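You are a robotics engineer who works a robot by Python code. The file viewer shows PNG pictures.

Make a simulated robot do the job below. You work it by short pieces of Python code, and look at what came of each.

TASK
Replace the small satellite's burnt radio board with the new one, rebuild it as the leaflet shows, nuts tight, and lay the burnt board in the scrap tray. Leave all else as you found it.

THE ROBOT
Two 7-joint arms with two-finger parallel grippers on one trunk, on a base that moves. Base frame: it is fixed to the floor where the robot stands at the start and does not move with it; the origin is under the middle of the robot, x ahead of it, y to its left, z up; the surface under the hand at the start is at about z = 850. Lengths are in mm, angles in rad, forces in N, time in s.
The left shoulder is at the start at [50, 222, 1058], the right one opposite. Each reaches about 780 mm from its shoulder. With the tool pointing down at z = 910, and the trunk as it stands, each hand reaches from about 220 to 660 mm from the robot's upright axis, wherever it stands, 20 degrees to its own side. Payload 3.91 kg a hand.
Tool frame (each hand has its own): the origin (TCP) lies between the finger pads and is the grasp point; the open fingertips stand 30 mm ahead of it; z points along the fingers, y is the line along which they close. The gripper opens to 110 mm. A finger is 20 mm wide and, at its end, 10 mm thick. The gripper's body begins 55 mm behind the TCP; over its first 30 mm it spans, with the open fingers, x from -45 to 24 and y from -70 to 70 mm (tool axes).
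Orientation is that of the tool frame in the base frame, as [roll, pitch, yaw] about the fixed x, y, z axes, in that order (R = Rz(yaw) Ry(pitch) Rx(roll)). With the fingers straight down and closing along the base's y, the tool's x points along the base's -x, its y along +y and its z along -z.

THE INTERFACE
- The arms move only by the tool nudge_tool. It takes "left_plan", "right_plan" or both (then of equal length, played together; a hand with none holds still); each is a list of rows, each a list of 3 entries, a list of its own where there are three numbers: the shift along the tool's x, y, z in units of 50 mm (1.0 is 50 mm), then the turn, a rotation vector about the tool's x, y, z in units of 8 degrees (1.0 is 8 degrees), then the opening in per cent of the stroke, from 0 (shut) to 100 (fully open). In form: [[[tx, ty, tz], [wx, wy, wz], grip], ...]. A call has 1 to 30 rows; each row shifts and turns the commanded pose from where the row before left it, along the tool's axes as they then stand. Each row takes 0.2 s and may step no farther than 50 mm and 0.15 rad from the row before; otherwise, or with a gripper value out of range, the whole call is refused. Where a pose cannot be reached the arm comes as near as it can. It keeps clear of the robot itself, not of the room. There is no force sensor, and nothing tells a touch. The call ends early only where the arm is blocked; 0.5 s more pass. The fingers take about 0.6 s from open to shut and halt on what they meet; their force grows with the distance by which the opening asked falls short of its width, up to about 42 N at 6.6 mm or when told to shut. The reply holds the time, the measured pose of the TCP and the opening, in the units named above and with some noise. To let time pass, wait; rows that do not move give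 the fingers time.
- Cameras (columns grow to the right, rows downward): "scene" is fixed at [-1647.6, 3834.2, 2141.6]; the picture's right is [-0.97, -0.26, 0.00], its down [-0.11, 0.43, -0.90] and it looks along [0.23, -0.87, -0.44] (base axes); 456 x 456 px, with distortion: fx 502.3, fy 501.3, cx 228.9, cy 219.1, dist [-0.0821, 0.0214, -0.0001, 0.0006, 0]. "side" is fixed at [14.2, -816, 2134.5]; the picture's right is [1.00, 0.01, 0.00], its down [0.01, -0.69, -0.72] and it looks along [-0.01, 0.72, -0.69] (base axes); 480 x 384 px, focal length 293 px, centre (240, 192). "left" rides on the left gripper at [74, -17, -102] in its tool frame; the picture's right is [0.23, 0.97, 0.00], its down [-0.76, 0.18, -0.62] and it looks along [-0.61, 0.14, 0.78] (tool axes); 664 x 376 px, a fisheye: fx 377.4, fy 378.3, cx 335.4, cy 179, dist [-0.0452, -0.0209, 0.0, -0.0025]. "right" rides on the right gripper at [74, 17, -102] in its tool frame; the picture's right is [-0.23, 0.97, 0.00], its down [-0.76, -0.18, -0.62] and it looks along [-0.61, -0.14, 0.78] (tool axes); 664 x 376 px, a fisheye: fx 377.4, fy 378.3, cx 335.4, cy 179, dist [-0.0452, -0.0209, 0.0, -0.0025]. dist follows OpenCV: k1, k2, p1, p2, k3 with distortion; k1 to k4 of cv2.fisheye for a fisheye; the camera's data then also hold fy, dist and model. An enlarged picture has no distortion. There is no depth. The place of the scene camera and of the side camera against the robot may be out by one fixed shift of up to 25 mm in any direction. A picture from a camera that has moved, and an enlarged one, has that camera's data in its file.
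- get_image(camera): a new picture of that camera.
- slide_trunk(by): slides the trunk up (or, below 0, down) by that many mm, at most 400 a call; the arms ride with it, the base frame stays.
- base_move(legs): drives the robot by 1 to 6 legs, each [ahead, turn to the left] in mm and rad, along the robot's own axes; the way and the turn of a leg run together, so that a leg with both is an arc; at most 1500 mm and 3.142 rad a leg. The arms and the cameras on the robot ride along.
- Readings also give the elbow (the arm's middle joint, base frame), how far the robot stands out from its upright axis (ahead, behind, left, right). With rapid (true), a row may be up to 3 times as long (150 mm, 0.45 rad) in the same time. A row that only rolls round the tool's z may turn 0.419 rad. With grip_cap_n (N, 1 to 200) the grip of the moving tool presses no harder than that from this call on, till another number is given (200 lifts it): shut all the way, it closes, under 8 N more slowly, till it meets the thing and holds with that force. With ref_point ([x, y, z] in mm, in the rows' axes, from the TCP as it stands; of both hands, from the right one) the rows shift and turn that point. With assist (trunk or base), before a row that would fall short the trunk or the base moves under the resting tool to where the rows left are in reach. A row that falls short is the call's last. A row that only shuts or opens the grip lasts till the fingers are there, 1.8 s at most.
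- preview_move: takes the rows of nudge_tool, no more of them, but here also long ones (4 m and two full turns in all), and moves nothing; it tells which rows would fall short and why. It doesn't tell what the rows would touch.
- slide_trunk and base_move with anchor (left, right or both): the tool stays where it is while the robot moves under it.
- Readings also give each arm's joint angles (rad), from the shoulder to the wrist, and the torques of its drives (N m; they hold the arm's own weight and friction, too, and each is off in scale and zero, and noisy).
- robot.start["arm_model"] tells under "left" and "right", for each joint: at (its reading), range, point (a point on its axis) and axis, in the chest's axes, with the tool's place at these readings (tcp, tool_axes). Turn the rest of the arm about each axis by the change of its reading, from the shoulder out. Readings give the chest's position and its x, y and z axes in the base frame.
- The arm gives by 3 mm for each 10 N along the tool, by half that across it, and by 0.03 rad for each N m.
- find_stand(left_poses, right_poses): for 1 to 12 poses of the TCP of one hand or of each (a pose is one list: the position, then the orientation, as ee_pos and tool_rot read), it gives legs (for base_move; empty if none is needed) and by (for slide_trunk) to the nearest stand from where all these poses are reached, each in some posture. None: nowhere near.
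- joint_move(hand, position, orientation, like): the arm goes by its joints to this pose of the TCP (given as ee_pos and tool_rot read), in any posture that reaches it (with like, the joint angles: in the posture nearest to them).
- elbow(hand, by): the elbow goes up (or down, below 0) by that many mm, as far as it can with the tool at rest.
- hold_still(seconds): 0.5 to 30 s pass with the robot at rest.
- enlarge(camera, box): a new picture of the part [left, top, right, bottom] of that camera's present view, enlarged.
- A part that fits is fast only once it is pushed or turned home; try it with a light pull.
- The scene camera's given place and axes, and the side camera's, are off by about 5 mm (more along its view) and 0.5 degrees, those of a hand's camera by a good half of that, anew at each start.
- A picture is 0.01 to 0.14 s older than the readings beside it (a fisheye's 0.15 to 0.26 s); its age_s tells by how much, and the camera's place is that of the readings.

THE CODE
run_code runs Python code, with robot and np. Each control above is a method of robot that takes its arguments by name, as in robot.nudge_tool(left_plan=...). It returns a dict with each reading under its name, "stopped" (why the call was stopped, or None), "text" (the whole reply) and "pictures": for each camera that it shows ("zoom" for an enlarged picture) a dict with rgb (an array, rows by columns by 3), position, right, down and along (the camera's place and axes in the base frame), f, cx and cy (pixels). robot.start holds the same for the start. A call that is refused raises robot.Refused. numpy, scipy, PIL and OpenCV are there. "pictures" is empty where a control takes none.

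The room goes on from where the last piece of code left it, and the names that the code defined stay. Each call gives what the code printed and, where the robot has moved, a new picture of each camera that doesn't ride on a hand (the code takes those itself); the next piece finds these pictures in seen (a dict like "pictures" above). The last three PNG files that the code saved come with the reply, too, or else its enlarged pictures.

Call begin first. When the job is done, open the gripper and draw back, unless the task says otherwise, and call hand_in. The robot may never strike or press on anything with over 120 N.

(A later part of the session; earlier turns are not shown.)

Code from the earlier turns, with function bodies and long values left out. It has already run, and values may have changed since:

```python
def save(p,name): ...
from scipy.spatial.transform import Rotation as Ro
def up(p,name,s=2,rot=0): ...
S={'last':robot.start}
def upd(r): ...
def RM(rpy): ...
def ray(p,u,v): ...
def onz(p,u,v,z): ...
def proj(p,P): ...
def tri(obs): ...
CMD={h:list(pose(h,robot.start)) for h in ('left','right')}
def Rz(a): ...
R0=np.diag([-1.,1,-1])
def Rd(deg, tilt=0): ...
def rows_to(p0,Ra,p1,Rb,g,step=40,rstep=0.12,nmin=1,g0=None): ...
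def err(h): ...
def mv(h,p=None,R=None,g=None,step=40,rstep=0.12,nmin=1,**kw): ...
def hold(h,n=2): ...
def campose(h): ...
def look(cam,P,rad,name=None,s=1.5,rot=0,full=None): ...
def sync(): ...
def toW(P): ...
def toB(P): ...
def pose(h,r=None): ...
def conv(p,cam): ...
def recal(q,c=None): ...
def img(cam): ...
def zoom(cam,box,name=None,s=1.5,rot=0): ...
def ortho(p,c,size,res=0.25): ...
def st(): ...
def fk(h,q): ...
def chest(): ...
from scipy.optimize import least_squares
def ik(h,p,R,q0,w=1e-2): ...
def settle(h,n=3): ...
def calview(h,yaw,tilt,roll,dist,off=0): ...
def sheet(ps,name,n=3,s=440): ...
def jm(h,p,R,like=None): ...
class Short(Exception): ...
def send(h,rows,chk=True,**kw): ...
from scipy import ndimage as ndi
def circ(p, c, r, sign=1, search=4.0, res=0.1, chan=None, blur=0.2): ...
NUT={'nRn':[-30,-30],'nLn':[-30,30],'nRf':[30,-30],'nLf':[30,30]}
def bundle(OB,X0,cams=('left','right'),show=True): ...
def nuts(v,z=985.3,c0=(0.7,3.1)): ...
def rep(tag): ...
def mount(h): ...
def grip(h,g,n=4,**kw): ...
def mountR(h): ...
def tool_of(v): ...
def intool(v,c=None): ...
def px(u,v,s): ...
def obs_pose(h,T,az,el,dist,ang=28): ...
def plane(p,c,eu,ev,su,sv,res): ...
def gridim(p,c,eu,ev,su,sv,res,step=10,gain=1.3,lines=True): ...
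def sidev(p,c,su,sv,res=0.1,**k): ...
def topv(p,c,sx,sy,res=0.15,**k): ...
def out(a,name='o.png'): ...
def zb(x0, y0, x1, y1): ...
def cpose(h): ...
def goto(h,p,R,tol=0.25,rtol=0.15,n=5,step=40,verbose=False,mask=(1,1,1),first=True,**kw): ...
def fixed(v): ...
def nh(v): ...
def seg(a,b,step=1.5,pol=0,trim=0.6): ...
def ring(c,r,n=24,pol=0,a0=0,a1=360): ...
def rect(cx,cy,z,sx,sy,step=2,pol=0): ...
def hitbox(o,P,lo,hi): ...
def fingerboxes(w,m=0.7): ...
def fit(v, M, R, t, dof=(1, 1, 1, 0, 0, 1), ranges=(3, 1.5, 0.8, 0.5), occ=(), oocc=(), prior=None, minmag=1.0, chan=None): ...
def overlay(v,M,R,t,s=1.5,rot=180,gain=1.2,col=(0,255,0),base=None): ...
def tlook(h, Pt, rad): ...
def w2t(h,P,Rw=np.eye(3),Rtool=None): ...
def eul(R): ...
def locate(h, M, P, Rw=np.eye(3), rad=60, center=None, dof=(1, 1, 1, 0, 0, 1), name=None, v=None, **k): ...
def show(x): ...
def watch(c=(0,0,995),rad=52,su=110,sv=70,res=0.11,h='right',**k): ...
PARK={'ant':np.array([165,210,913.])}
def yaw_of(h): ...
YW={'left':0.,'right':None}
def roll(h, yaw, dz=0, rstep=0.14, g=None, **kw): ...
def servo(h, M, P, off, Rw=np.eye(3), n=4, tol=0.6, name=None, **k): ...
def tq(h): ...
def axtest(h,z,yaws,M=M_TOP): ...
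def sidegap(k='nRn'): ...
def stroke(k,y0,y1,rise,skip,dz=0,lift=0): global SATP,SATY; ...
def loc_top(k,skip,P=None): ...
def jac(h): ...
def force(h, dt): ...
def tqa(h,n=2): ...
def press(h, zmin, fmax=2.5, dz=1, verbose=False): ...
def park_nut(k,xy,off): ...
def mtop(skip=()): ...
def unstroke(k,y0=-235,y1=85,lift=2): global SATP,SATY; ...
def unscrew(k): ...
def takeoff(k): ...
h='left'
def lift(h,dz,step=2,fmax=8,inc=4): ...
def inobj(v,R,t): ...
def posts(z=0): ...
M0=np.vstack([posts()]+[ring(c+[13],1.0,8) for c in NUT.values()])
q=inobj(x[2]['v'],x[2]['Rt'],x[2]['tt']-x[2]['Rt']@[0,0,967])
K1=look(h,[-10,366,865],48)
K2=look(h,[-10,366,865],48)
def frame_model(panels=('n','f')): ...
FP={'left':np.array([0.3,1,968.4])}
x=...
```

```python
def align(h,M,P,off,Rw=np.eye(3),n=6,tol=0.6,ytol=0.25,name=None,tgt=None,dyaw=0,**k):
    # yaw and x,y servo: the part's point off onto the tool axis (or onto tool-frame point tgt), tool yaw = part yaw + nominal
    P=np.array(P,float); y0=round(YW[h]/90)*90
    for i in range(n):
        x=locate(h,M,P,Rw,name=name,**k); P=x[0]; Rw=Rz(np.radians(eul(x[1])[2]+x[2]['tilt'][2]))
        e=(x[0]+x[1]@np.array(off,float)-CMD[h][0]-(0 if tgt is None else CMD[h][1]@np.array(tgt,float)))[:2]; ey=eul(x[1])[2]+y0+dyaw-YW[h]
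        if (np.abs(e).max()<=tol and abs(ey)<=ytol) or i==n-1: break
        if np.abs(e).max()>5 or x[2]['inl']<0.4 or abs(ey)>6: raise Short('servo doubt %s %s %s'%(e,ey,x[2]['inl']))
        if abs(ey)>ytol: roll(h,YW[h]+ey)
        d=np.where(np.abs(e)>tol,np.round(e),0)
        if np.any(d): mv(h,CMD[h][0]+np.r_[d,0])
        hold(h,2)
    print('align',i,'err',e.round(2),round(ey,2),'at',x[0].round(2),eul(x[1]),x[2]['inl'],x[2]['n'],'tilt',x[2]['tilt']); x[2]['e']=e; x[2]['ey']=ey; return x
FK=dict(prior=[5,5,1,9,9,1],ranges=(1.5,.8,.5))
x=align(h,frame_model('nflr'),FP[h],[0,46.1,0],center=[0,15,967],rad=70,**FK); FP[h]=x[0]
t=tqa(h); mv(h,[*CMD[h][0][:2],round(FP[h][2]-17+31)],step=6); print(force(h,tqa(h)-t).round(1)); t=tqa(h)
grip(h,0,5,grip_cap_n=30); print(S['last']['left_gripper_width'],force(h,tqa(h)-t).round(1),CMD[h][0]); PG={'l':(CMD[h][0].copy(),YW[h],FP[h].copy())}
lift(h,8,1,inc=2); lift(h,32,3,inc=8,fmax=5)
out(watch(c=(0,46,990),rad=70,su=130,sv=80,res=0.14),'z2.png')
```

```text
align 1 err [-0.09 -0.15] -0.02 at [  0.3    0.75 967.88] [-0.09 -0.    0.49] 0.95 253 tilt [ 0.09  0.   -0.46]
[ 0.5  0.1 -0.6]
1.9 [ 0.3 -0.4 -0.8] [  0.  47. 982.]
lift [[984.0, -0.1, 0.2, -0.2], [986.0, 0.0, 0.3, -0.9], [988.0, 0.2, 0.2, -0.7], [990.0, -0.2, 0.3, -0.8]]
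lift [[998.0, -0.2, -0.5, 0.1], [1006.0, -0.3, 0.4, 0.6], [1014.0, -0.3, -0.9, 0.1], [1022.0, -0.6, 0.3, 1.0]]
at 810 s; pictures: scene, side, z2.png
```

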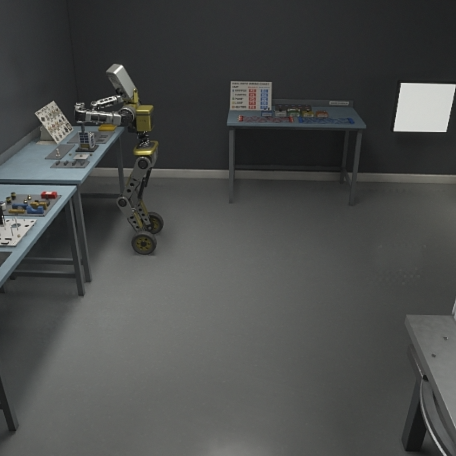

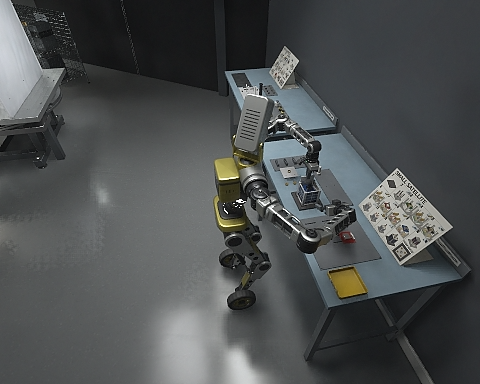

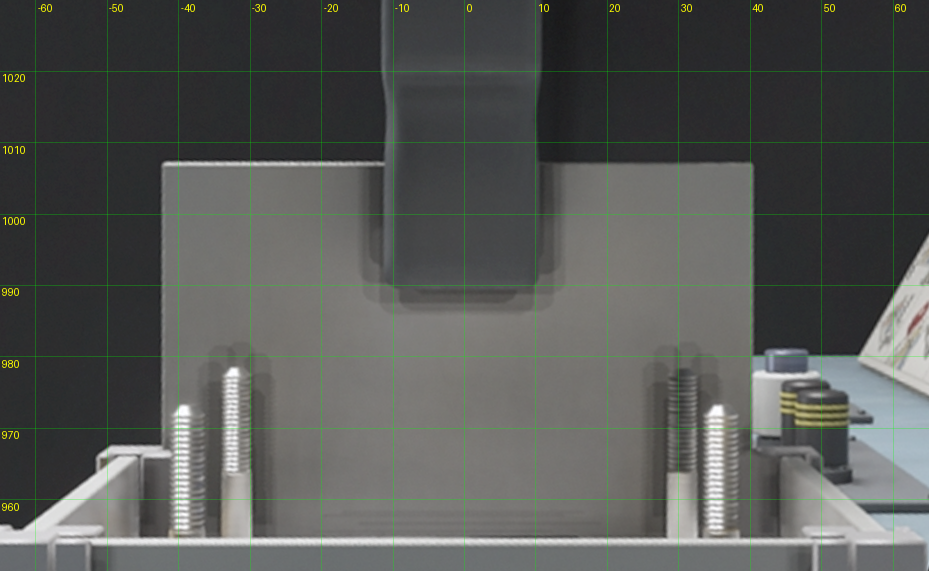

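```python
lift(h,70,4,inc=10,fmax=5); hold(h,1)
out(watch(c=(0,46,1020),rad=75,su=120,sv=130,res=0.15),'z2.png')
v=tlook(h,[10,0,80],75); up(v,'z1.png',1.5,180); print(CMD[h][0])
```

```text
lift [[1032.0, 0.1, -0.0, 0.1], [1042.0, -0.3, -0.0, 0.2], [1052.0, -0.2, 0.0, 0.0], [1062.0, -0.4, 0.1, 0.6], [1072.0, -0.6, 0.4, 0.4], [1082.0, -0.4, 0.1, 0.5], [1092.0, -0.8, 0.2, 0.2]]
[   0.   47. 1092.]
at 820 s; pictures: scene, side, z2.png, z1.png
```

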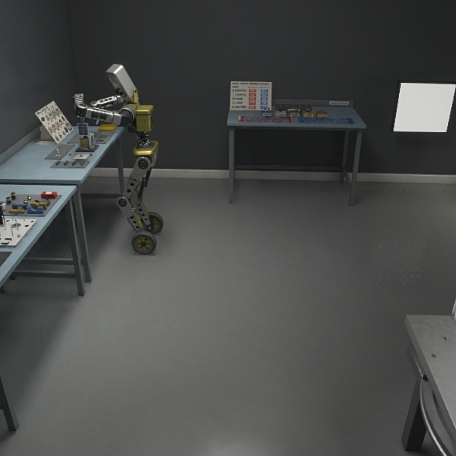

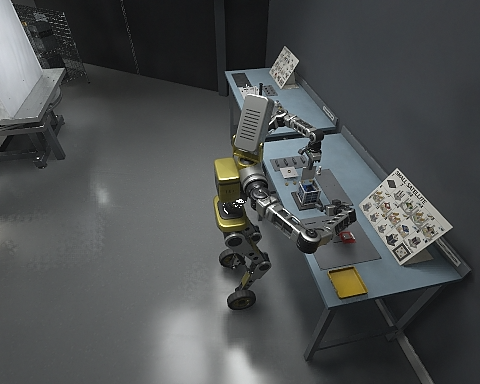

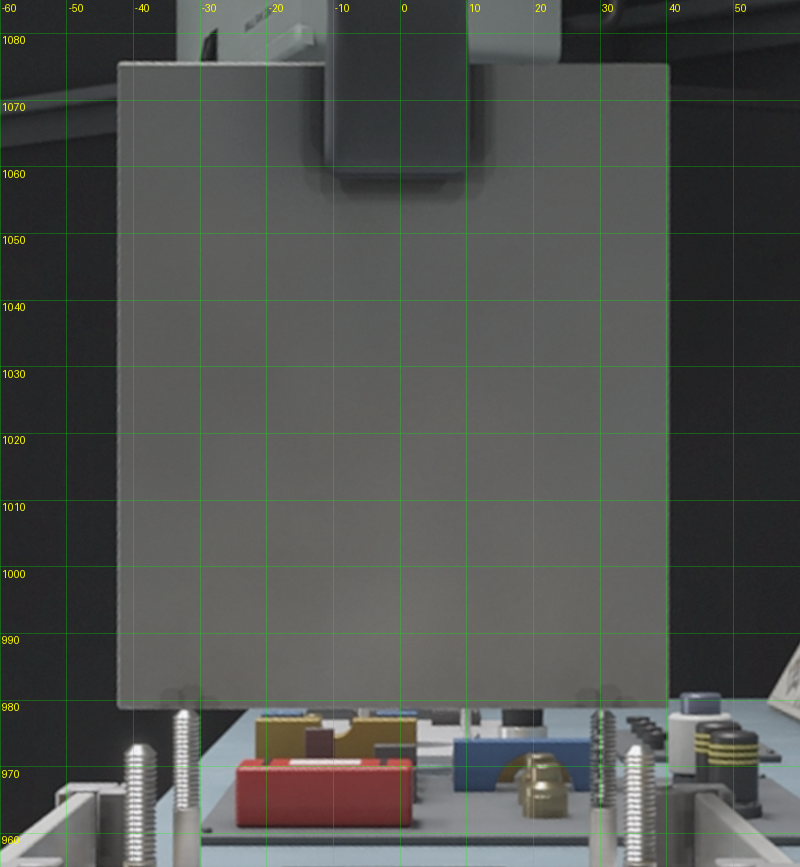

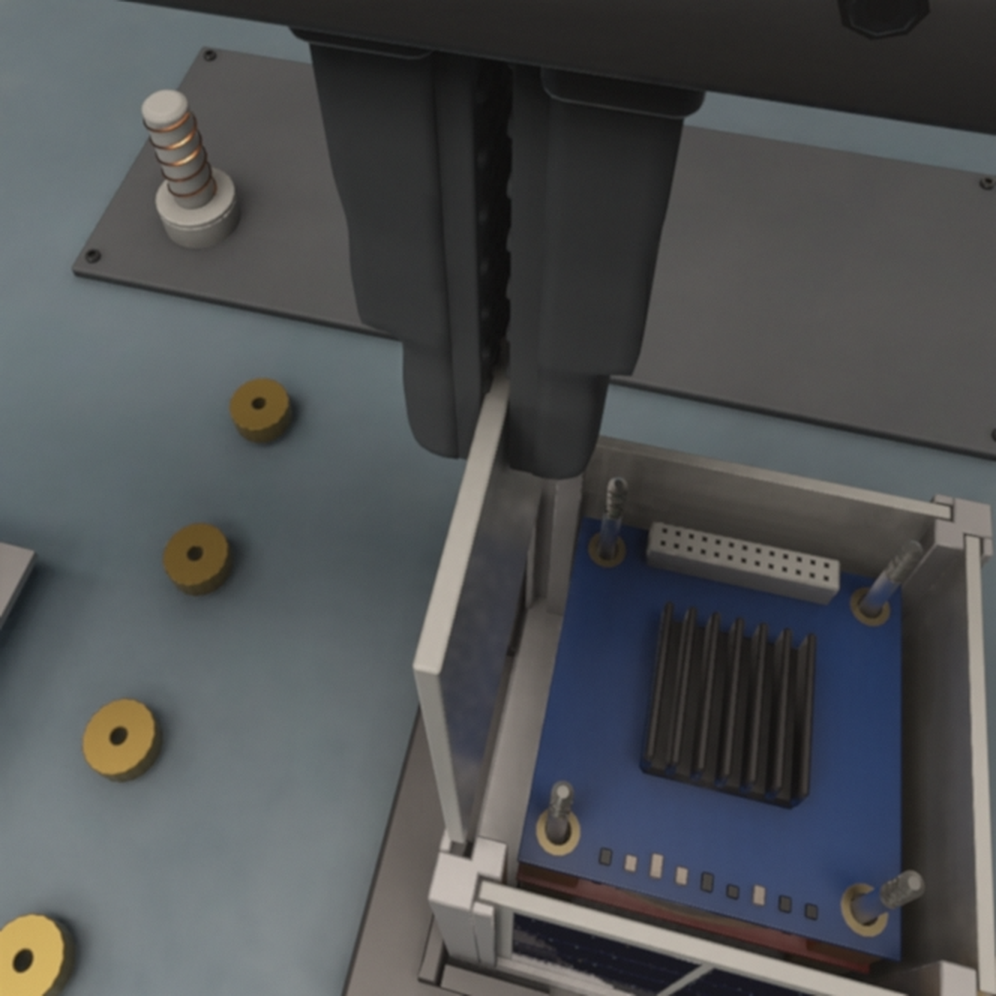

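```python
def panel_model(side):   # origin: middle of the bottom edge; side: sign of y of the face that the camera sees; camera at -x
    return np.vstack([seg([-41.5,s_*1.5,1],[-41.5,s_*1.5,96],2) for s_ in(-1,1)]+[seg([-41,s_*1.5,97],[-12,s_*1.5,97],1.5) for s_ in(-1,1)]+[seg([-41.5,-1.5,97],[-41.5,1.5,97],0.3,trim=.4),seg([-41.5,-1.5,0],[-41.5,1.5,0],0.3,trim=.5),seg([-41,side*1.5,0],[41,side*1.5,0],2)])
def inhand(h,M,t,R=None,v=None,center=None,rad=60,dof=(1,1,1,1,1,1),name=None,**k):
    if v is None: v=tlook(h,t if center is None else center,rad)
    R,t,info=fit(v,M,R0.copy() if R is None else R,t,dof,**k)
    if name: overlay(v,M,R,t).save(name)
    print('in hand',t.round(2),eul(R0.T@R),info); return R,t,v
PH=inhand(h,panel_model(-1),[0,0,112],center=[20,0,70],rad=55,dof=(1,1,1,1,1,1),prior=[2,.5,2,.5,1,.5],ranges=(1.5,.8,.5),name='z1.png')
SLOTM=np.vstack([rect(s_*4.5,0,0,4.8,59.8,1.5) for s_ in (-1,1)]+[seg([-7,-29,-20],[-7,29,-20],2)]+[seg([a,30,-20],[a+5,30,-20],.7) for a in (-7,2)])
mv(h,[0,47,1110]); mv(h,[-55,366,1110]); roll(h,-89.5,rstep=0.2); mv(h,[-55,366,1002],step=20); hold(h,2)
x=locate(h,SLOTM,[-77,365.5,877],rad=50,prior=[5,5,1.5,9,9,1],ranges=(2,1,.6),name='z2.png',minmag=0.5); show(x); st()
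```

```text
in hand [ -0.98   0.64 120.69] [-0.27  0.63  0.11] {'n': 187, 'inl': 0.96, 'med': 0.047}
[-75.11 365.32 875.98] [-0.03 -0.12  0.07] {'n': 211, 'inl': 0.67, 'med': 0.093, 'tilt': array([ 0.03,  0.12, -0.01])}
left [-54.8 364.9 999.3] rpy [ -0.15  -0.17 -89.3 ] w 1.9 q [1.7, 1.42, -1.59, 2.02, 1.63, -1.66, -0.96] el [-304.  512. 1167.]
right [  17.1 -203.4 1012.4] rpy [ -0.21 -58.9   90.16] w 110.0 q [1.6, 1.18, -1.76, 1.72, 2.59, -1.03, -1.43] el [-239. -494. 1154.]
t 826.9 chest [-418.1   -2.  1156.4] [-398.0, 85.0]
at 827 s; pictures: scene, side, z1.png, z2.png
```

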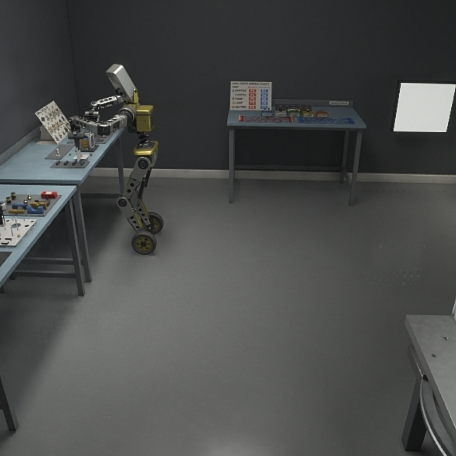

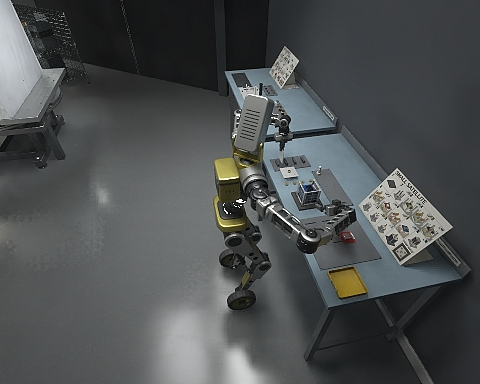

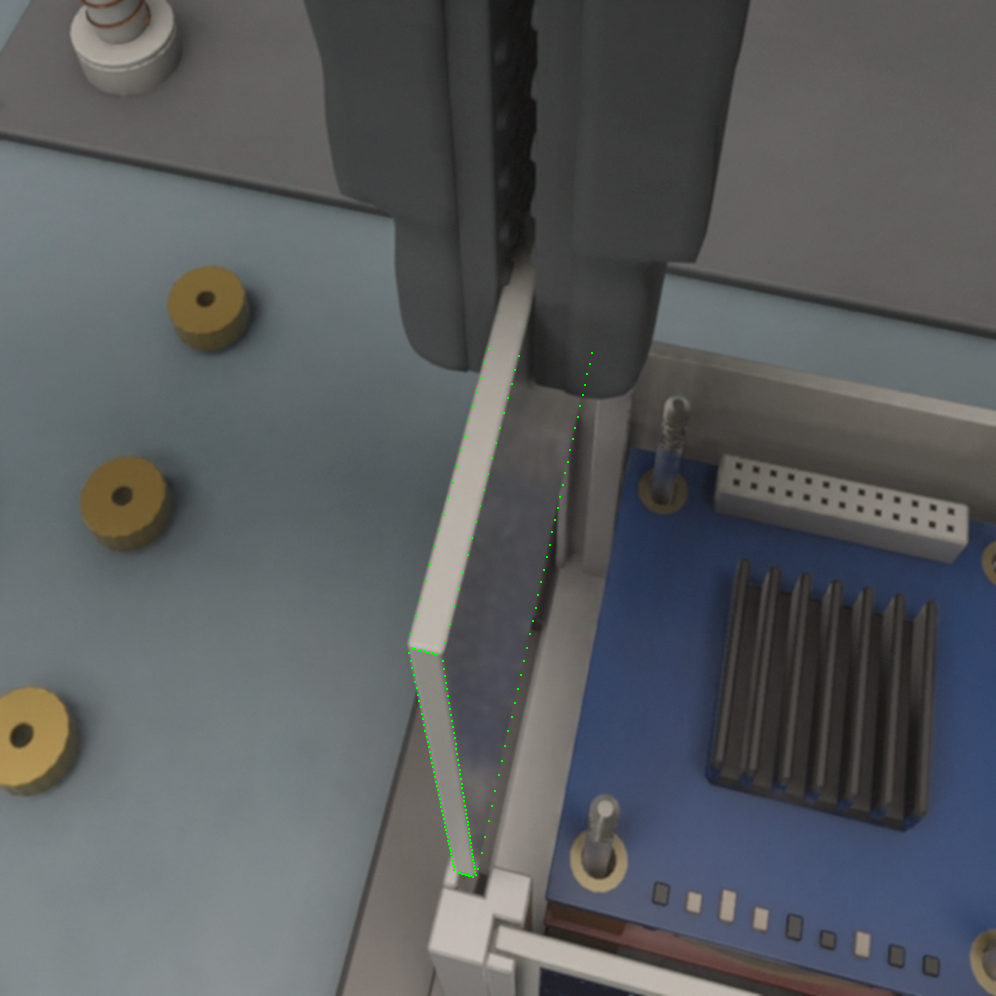

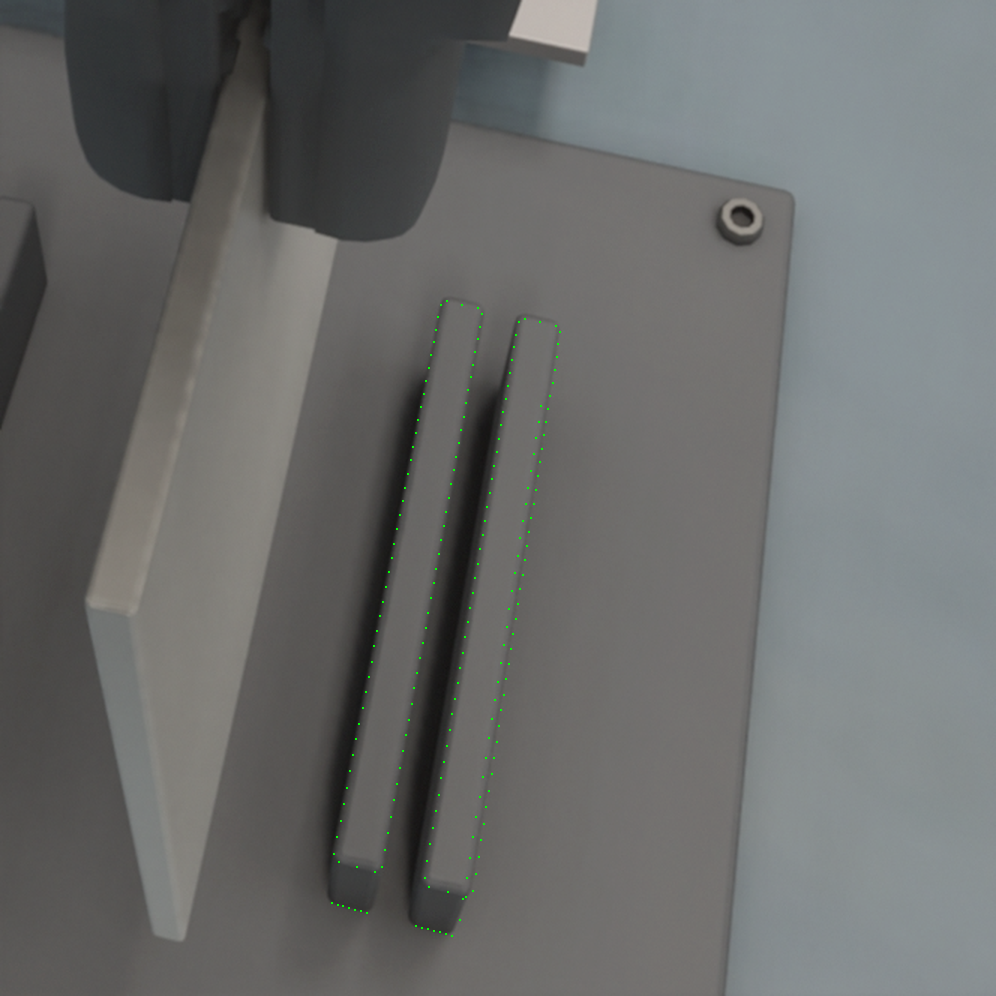

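```python
PH=inhand(h,panel_model(-1),[0,0,112],center=[20,0,70],rad=55,dof=(1,1,0,1,1,1),prior=[1,.5,2,.3,.3,.3],ranges=(1.2,.7,.5))
def descend(h,z1,step=1,inc=1,fmax=2.5,flat=5,quiet=False):
    t=tqa(h); log=[]; hit=False
    while CMD[h][0][2]>z1+1e-6:
        mv(h,CMD[h][0]-[0,0,min(inc,CMD[h][0][2]-z1)],step=step); F=force(h,tqa(h,1)-t); log.append([float(CMD[h][0][2])]+F.round(1).tolist())
        if F[2]>fmax or np.abs(F[:2]).max()>flat: hit=True; break
    print('descend','HIT' if hit else 'ok',log[-6:] if quiet else log); return hit
e=x[0]-CMD[h][0]-CMD[h][1]@PH[1]; print(e)
mv(h,CMD[h][0]+[round(e[0]),round(e[1]),0]); mv(h,CMD[h][0]-[0,0,10],step=3); hold(h,2)
x2=locate(h,SLOTM,x[0],rad=50,prior=[5,5,.5,9,9,1],ranges=(1,.6),name='z2.png',minmag=0.5,occ=(),); show(x2); print(x2[0]-CMD[h][0]-CMD[h][1]@PH[1])
```

```text
in hand [  0.15   0.09 112.  ] [0.07 0.04 0.31] {'n': 170, 'inl': 0.82, 'med': 0.048}
[-20.20359703  -0.831723   -14.02419068]
[-74.71 365.5  875.99] [ 0.03 -0.01  0.44] {'n': 153, 'inl': 0.69, 'med': 0.069, 'tilt': array([-0.03,  0.01, -0.49])}
[ 0.19159114  0.34781884 -4.01333215]
at 829 s; pictures: scene, side, z2.png
```

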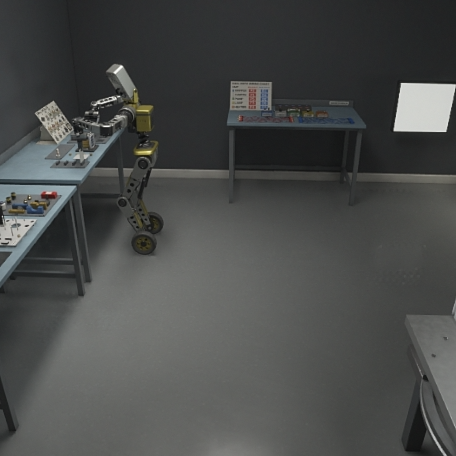

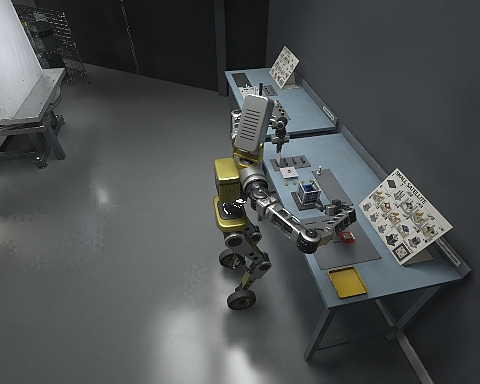

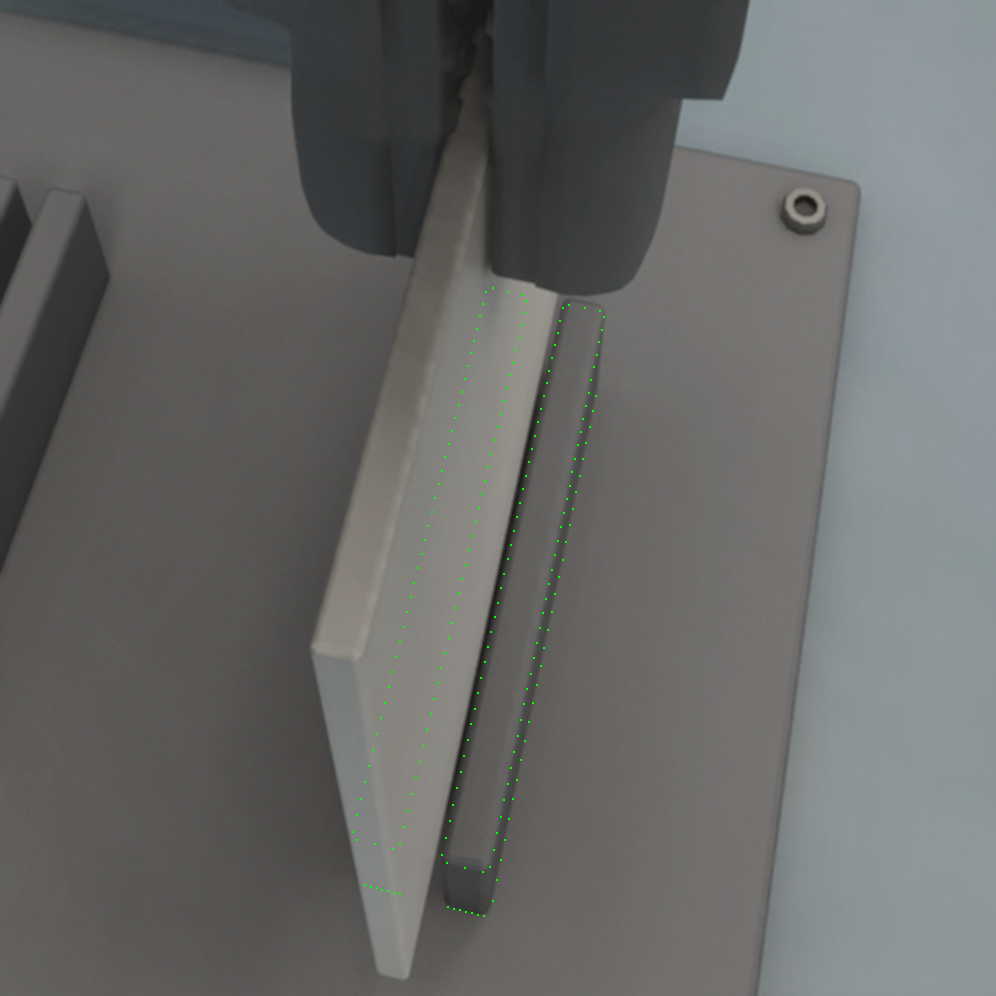

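```python
hit=descend(h,982)
if not hit:
    hit=descend(h,972,inc=2,step=2)
    if not hit: descend(h,963,fmax=2.0)
print(CMD[h][0])
```

```text
descend ok [[991.0, 0.3, -0.5, -0.3], [990.0, 0.3, -0.6, -1.1], [989.0, 0.2, -0.3, 0.3], [988.0, -0.2, -0.1, -0.1], [987.0, -0.3, -0.2, -0.1], [986.0, -0.0, -0.5, -0.2], [985.0, -0.5, -0.1, -0.3], [984.0, -0.5, 0.3, 0.1], [983.0, 0.1, -0.4, 0.2], [982.0, -0.1, 0.3, 0.2]]
descend ok [[980.0, 0.4, -0.5, 0.3], [978.0, -0.3, -0.2, -0.3], [976.0, 0.4, -0.5, -0.5], [974.0, 0.6, -0.3, -0.6], [972.0, 0.4, -0.2, -0.3]]
descend HIT [[971.0, 0.3, -0.2, -0.0], [970.0, 0.2, -0.3, -0.0], [969.0, 0.1, 0.0, 0.3], [968.0, 0.4, 0.3, -0.4], [967.0, 0.1, -0.0, 0.1], [966.0, 0.0, 0.4, 2.7]]
[-75. 365. 966.]
at 848 s; pictures: scene, side
```

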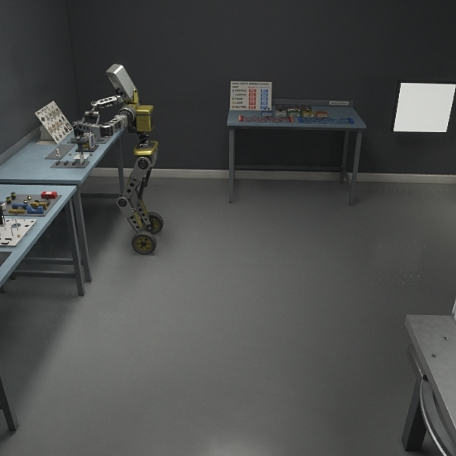

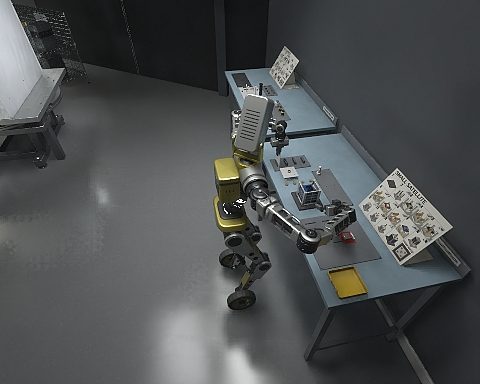

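```python
PARK['pl']=(CMD[h][0].copy(),YW[h]); grip(h,14/1.1,4); mv(h,CMD[h][0]+[0,0,40],step=8); hold(h,1)
v=tlook(h,[10,0,90],60); up(v,'z1.png',1.0,180)
mv(h,[-75,365,1060]); roll(h,0.5,rstep=0.3); mv(h,[0,-45,1060]); mv(h,[0,-45,1020],step=20); hold(h,2)
x=align(h,frame_model('nfr'),FP[h],[0,-46.1,0],center=[0,-15,967],rad=70,**FK); FP[h]=x[0]
assert np.abs(x[2]['e']).max()<0.8 and x[2]['inl']>0.7
t=tqa(h); mv(h,[*CMD[h][0][:2],round(FP[h][2]-17+31)],step=6); print(force(h,tqa(h)-t).round(1)); t=tqa(h)
grip(h,0,5,grip_cap_n=30); print(S['last']['left_gripper_width'],force(h,tqa(h)-t).round(1),CMD[h][0]); PG['r']=(CMD[h][0].copy(),YW[h],FP[h].copy())
lift(h,8,1,inc=2); lift(h,102,4,inc=10,fmax=5); hold(h,1)
out(watch(c=(0,-46,985),rad=85,su=120,sv=150,res=0.15),'z2.png')
PH=inhand(h,panel_model(-1),[0,0,112],center=[20,0,70],rad=55,dof=(1,1,0,1,1,1),prior=[1,.5,2,.3,.3,.3],ranges=(1.2,.7,.5),name='z3.png')
```

```text
align 2 err [0.36 0.4 ] -0.15 at [  0.08   1.5  968.1 ] [0.   0.04 0.35] 0.91 209 tilt [-0.   -0.04 -0.23]
[ 0.4  0.2 -0.6]
2.2 [ 0.1 -0.1  0.2] [  0. -45. 982.]
lift [[984.0, -0.2, 0.5, 0.0], [986.0, -0.1, 0.5, -0.2], [988.0, -0.3, 0.6, -0.2], [990.0, -0.1, 0.4, -0.1]]
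lift [[1000.0, 0.2, 0.3, 0.4], [1010.0, -0.3, -0.3, -0.1], [1020.0, -0.5, 0.1, 0.0], [1030.0, -0.5, -0.5, -0.9], [1040.0, -0.2, 0.1, -0.0], [1050.0, -0.7, 0.0, -0.1], [1060.0, -0.5, 0.0, -0.0], [1070.0, -0.9, -0.0, 0.6], [1080.0, -0.9, -0.0, 0.3], [1090.0, -0.8, -0.4, 0.6], [1092.0, -1.0, -0.1, -0.1]]
in hand [ -0.19   0.16 112.  ] [ 0.12 -0.    0.23] {'n': 185, 'inl': 0.88, 'med': 0.081}
at 885 s; pictures: scene, side, z1.png, z2.png, z3.png
```

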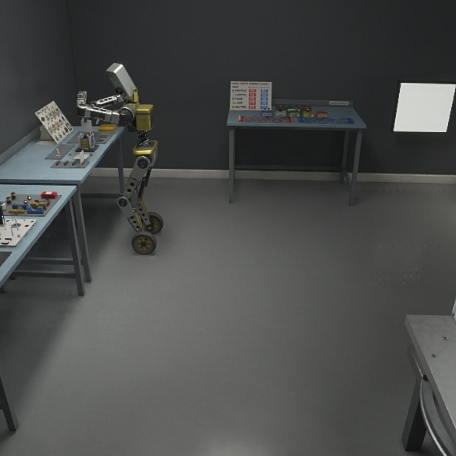

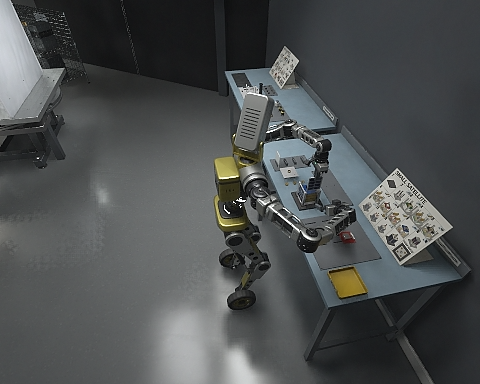

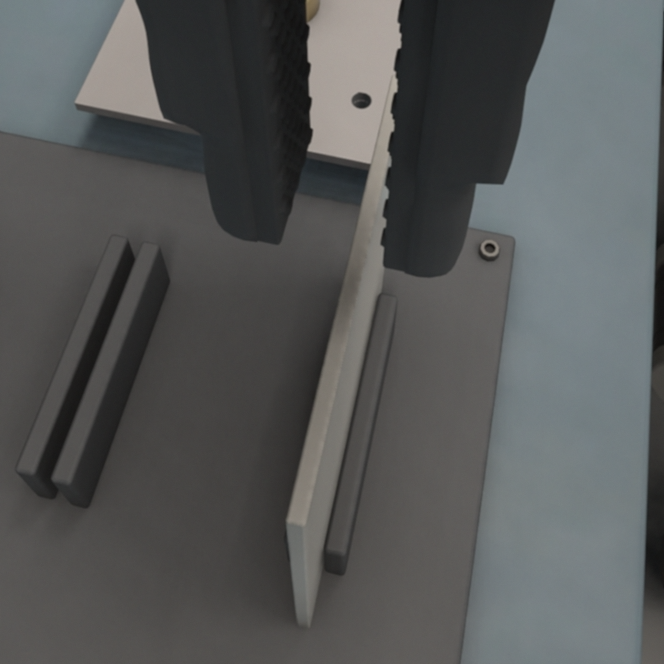

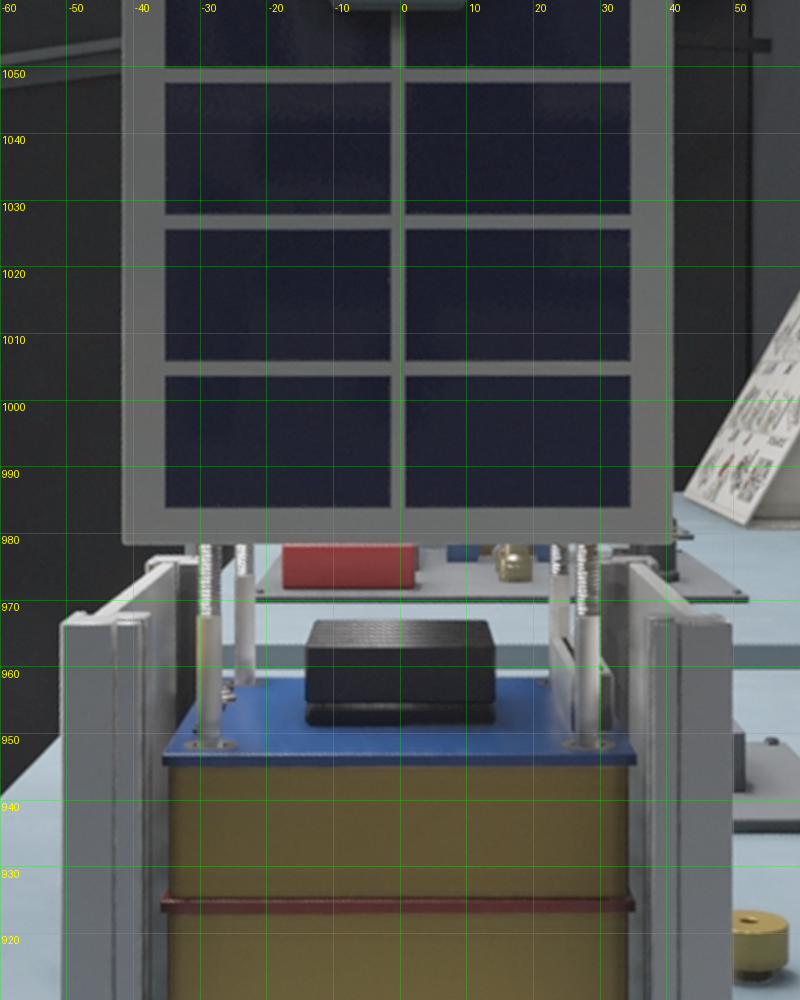

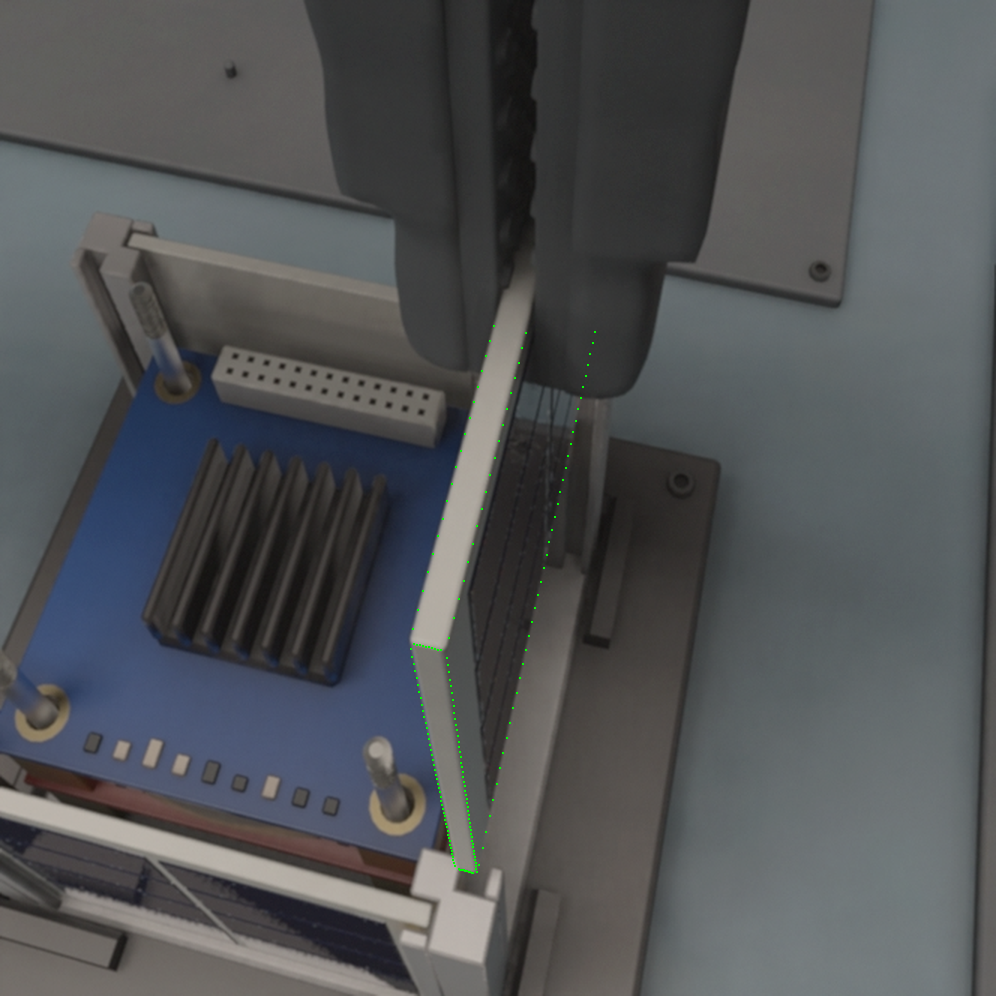

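```python
mv(h,[0,-45,1120],step=20); mv(h,[139,366,1120]); roll(h,-89.5,rstep=0.2); mv(h,[139,366,1002],step=20); hold(h,2)
x=locate(h,SLOTM,[119.5,365.5,876.5],rad=50,prior=[5,5,1.0,9,9,1],ranges=(2,1,.6),name='z1.png',minmag=0.5); show(x)
assert x[2]['inl']>0.55
e=x[0]-CMD[h][0]-CMD[h][1]@PH[1]; print(e)
mv(h,CMD[h][0]+[round(e[0]),round(e[1]),0]); mv(h,CMD[h][0]-[0,0,10],step=3); hold(h,2)
x2=locate(h,SLOTM,x[0],rad=50,prior=[5,5,.5,9,9,1],ranges=(1,.6),name='z2.png',minmag=0.5); show(x2); print(x2[0]-CMD[h][0]-CMD[h][1]@PH[1])
```

```text
[118.95 366.93 889.87] [ 0.06 -0.22  0.43] {'n': 148, 'inl': 0.62, 'med': 0.124, 'tilt': array([-0.06,  0.22, -0.14])}
[-20.20669831   1.11562158  -0.12936101]
[118.03 369.91 904.18] [ 0.13 -0.21  0.51] {'n': 159, 'inl': 0.84, 'med': 0.088, 'tilt': array([-0.13,  0.21, -0.11])}
[-1.130128    3.10033907 24.17713041]
at 894 s; pictures: scene, side, z1.png, z2.png
```

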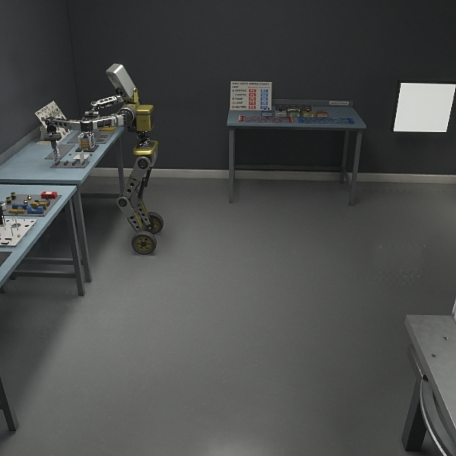

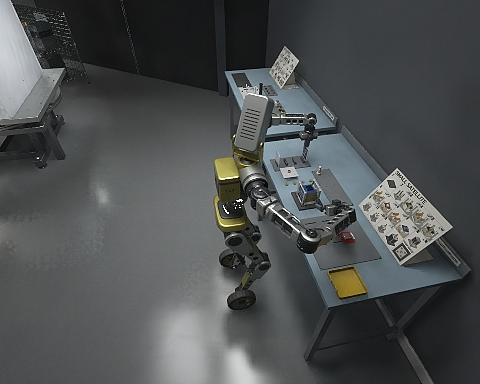

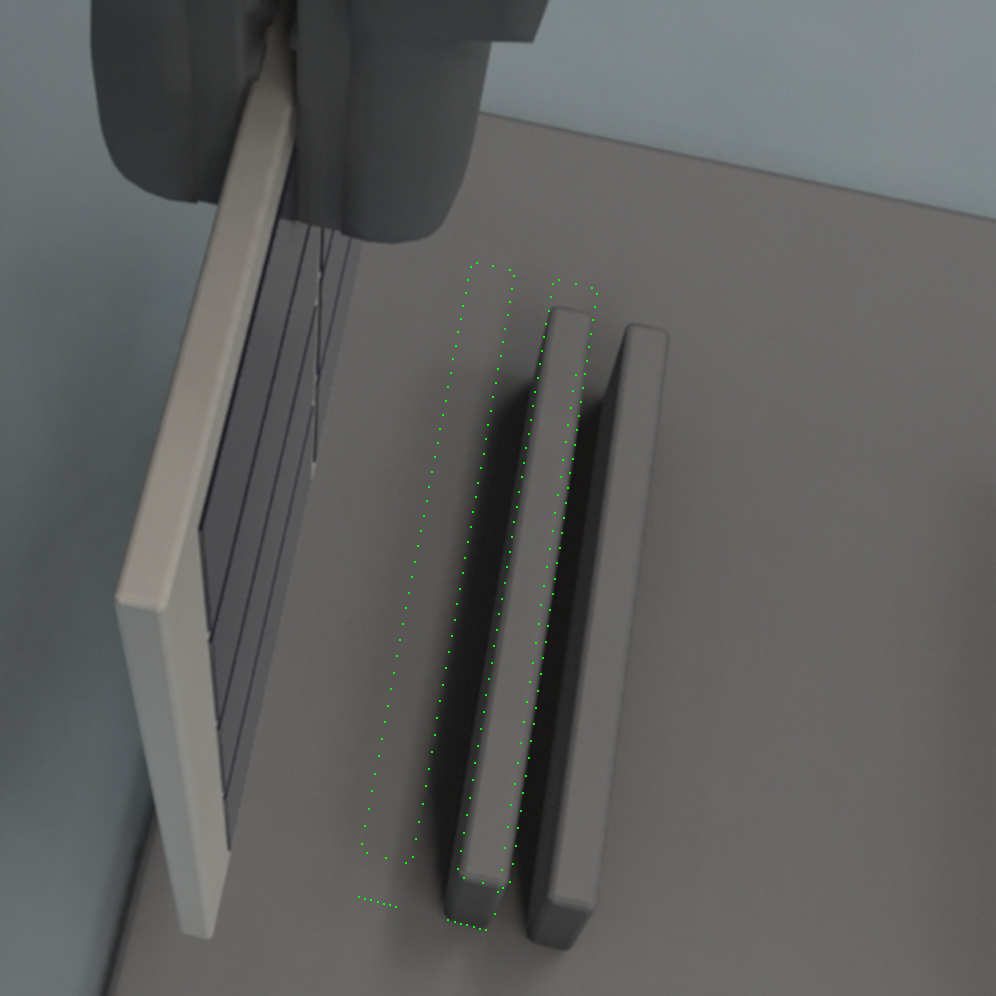

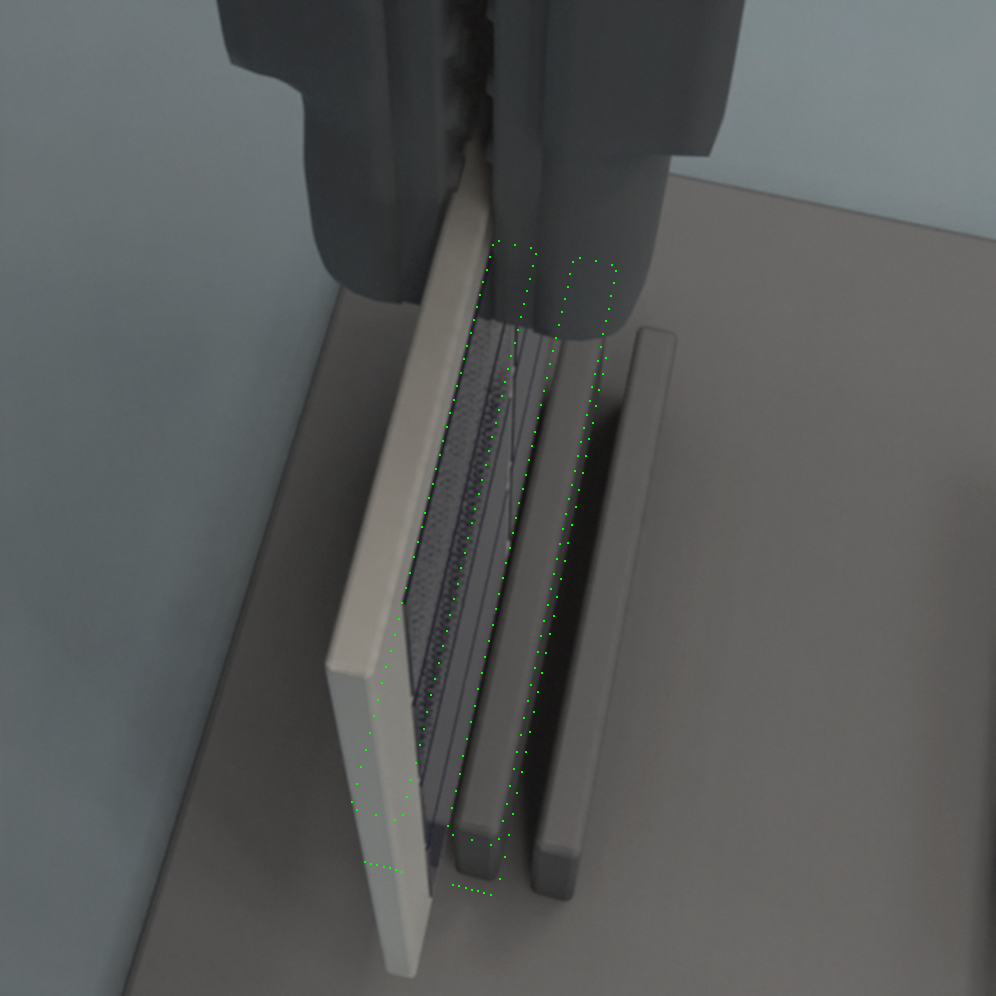

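```python
import inspect
def fit(v,M,R,t,dof=(1,1,1,0,0,1),ranges=(3,1.5,0.8,0.5),occ=(),oocc=(),prior=None,minmag=1.0,chan=None):
    vs_=v if isinstance(v,list) else [v]; Ms=M if isinstance(M,list) else [M]*len(vs_)
    R=R.copy();t=np.array(t,float);dof=np.array(dof,bool);t00=t.copy();R00=R.copy()
    ims=[ndi.gaussian_filter((np.asarray(q['rgb'],np.float32) if chan is None else chan(np.asarray(q['rgb'],np.float32))[...,None]),(0.8,0.8,0)) for q in vs_]
    for rg in ranges:
        D=[];nvis=0
        for q,im,Mq in zip(vs_,ims,Ms):
            P=Mq[:,:3]@R.T+t; T=Mq[:,3:6]@R.T; uv=proj(q,P); d=proj(q,P+T*0.1)-uv; d/=np.linalg.norm(d,axis=1)[:,None]+1e-12; nrm=np.c_[d[:,1],-d[:,0]]
            sc=q['f']/((P-q['position'])@q['along']); H,W=im.shape[:2]
            ok=(uv>4).all(1)&(uv[:,0]<W-5)&(uv[:,1]<H-5)
            for lo,hi in list(q.get('occ',()))+list(occ): ok&=~hitbox(q['position'],P,lo,hi)
            for lo,hi in oocc: ok&=~hitbox(R.T@(q['position']-t),Mq[:,:3],lo,hi)
            nvis+=ok.sum()
            k=max(3,rg*np.median(sc)); ss=np.arange(-k,k+.01,0.5); S_=uv[:,None]+ss[None,:,None]*nrm[:,None]
            pr=np.stack([ndi.map_coordinates(im[...,c],[S_[...,1],S_[...,0]],order=1,mode='nearest') for c in range(im.shape[2])],-1)
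            g=np.gradient(pr,0.5,axis=1); mag=np.sqrt((g**2).mean(2))
            j=(mag*np.exp(-0.5*(ss/(k*0.9))**2)).argmax(1); ii=np.arange(len(j)); ok&=(j>0)&(j<len(ss)-1)
            wgt=np.clip(mag-0.7*mag[ii,j][:,None],0,None)*(np.abs(np.arange(len(ss))[None]-j[:,None])<=4)
            off=(wgt*ss).sum(1)/(wgt.sum(1)+1e-9); ok&=mag[ii,j]>minmag
            D.append((q,Mq[ok,:3],(uv+off[:,None]*nrm)[ok],nrm[ok],sc[ok]))
        n=sum(len(d[1]) for d in D); fs=max(0.1,rg/5)
        def upd_(x):
            y=np.zeros(6); y[dof]=x; return Ro.from_rotvec(y[3:]/50).as_matrix()@R,t+y[:3]
        def raw(x):
            R1,t1=upd_(x); return np.concatenate([((proj(q,Pm@R1.T+t1)-u)*n_).sum(1)/sc for q,Pm,u,n_,sc in D if len(Pm)]),R1,t1
        def f(x):
            r,R1,t1=raw(x); r=np.sign(r)*fs*np.sqrt(np.log1p((r/fs)**2))
            if prior is not None: r=np.r_[r,np.r_[t1-t00,np.degrees(Ro.from_matrix(R1@R00.T).as_rotvec())]/np.array(prior)*0.35]
            return r
        s=least_squares(f,np.zeros(dof.sum())); e,R,t=raw(s.x)
    e=np.abs(e)
    return R,t,dict(n=n,inl=round(float((e<0.25).mean()),2),med=round(float(np.median(e)),3),cov=round(float((e<0.25).sum()/max(nvis,1)),2))
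def show(x): print(x[0].round(2),eul(x[1]),{k:v for k,v in x[2].items() if k in('n','inl','med','cov','tilt')})
mv(h,CMD[h][0]+[0,0,10],step=5); mv(h,[130,366,1002]); hold(h,2)
x=locate(h,SLOTM,[109.5,365,876.5],rad=50,prior=[5,5,1.0,9,9,1],ranges=(2,1,.6),name='z1.png',minmag=0.5); show(x)
```

```text
[110.93 364.16 876.77] [ 0.06 -0.14  0.35] {'n': 209, 'inl': 0.74, 'med': 0.112, 'cov': 0.73, 'tilt': array([-0.06,  0.14, -0.22])}
at 896 s; pictures: scene, side, z1.png
```

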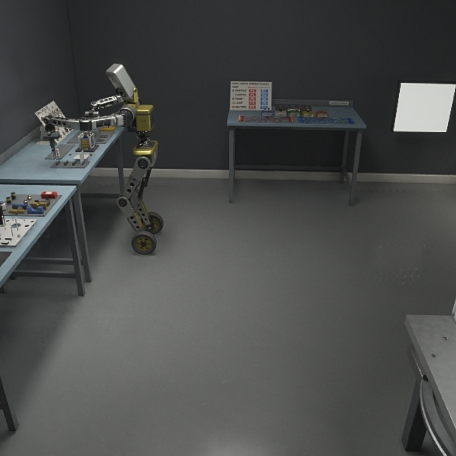

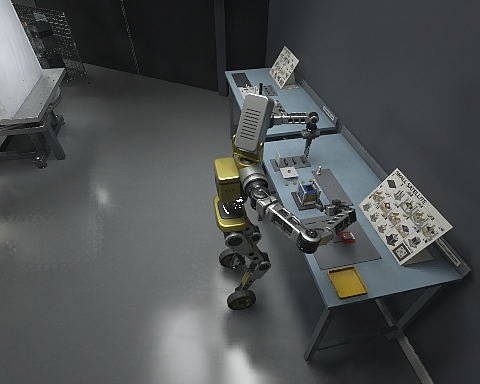

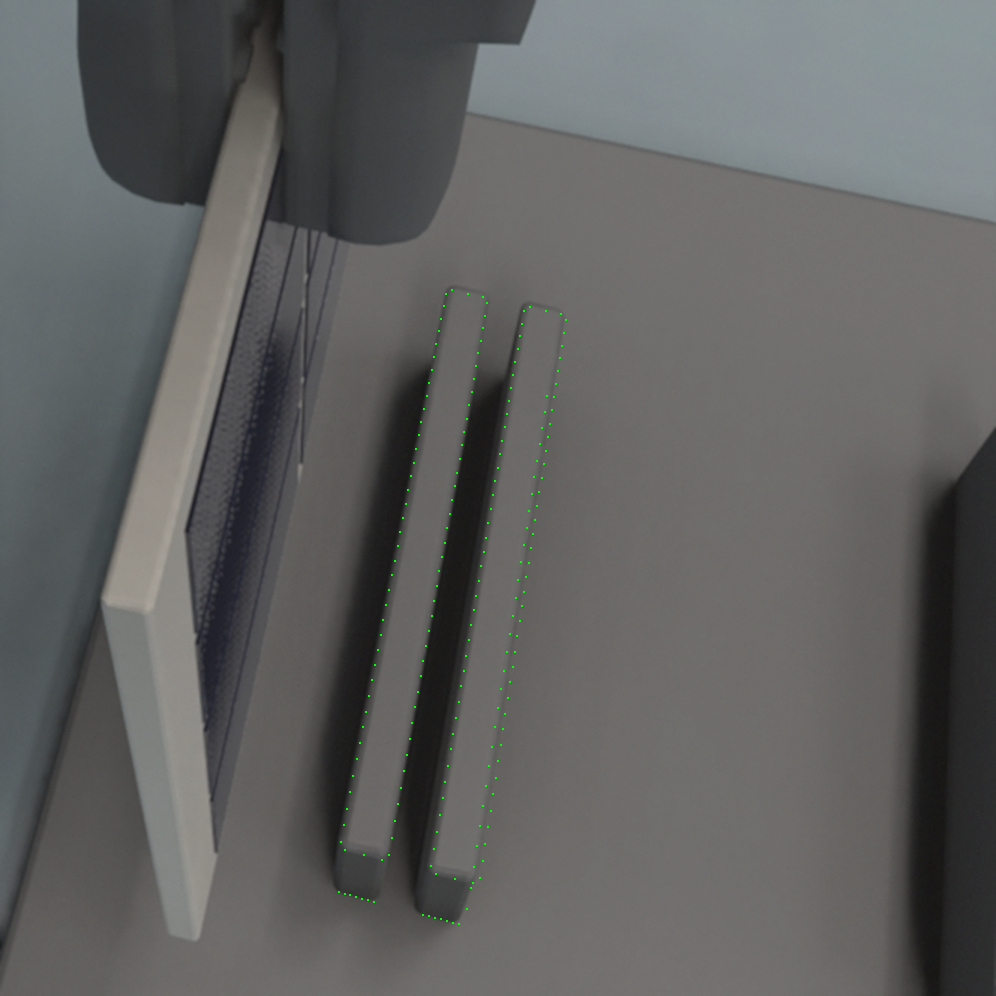

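```python
e=x[0]-CMD[h][0]-CMD[h][1]@PH[1]; print(e)
mv(h,CMD[h][0]+[round(e[0]),round(e[1]),0]); mv(h,CMD[h][0]-[0,0,10],step=3); hold(h,2)
x2=locate(h,SLOTM,x[0],rad=50,prior=[5,5,.5,9,9,1],ranges=(1,.6),name='z2.png',minmag=0.5); show(x2); e=x2[0]-CMD[h][0]-CMD[h][1]@PH[1]; print(e)
if abs(e[0])<0.7:
    hit=descend(h,982)
    if not hit:
        hit=descend(h,972,inc=2,step=2)
        if not hit: descend(h,963,fmax=2.0)
print(CMD[h][0])
```

```text
[-19.23107212  -1.65771933 -13.22517278]
[110.29 363.46 876.73] [-0.07  0.07  0.21] {'n': 142, 'inl': 0.85, 'med': 0.044, 'cov': 0.6, 'tilt': array([ 0.07, -0.07, -0.14])}
[-0.87483182 -0.35812555 -3.27186625]
[111. 364. 992.]
at 898 s; pictures: scene, side, z2.png
```

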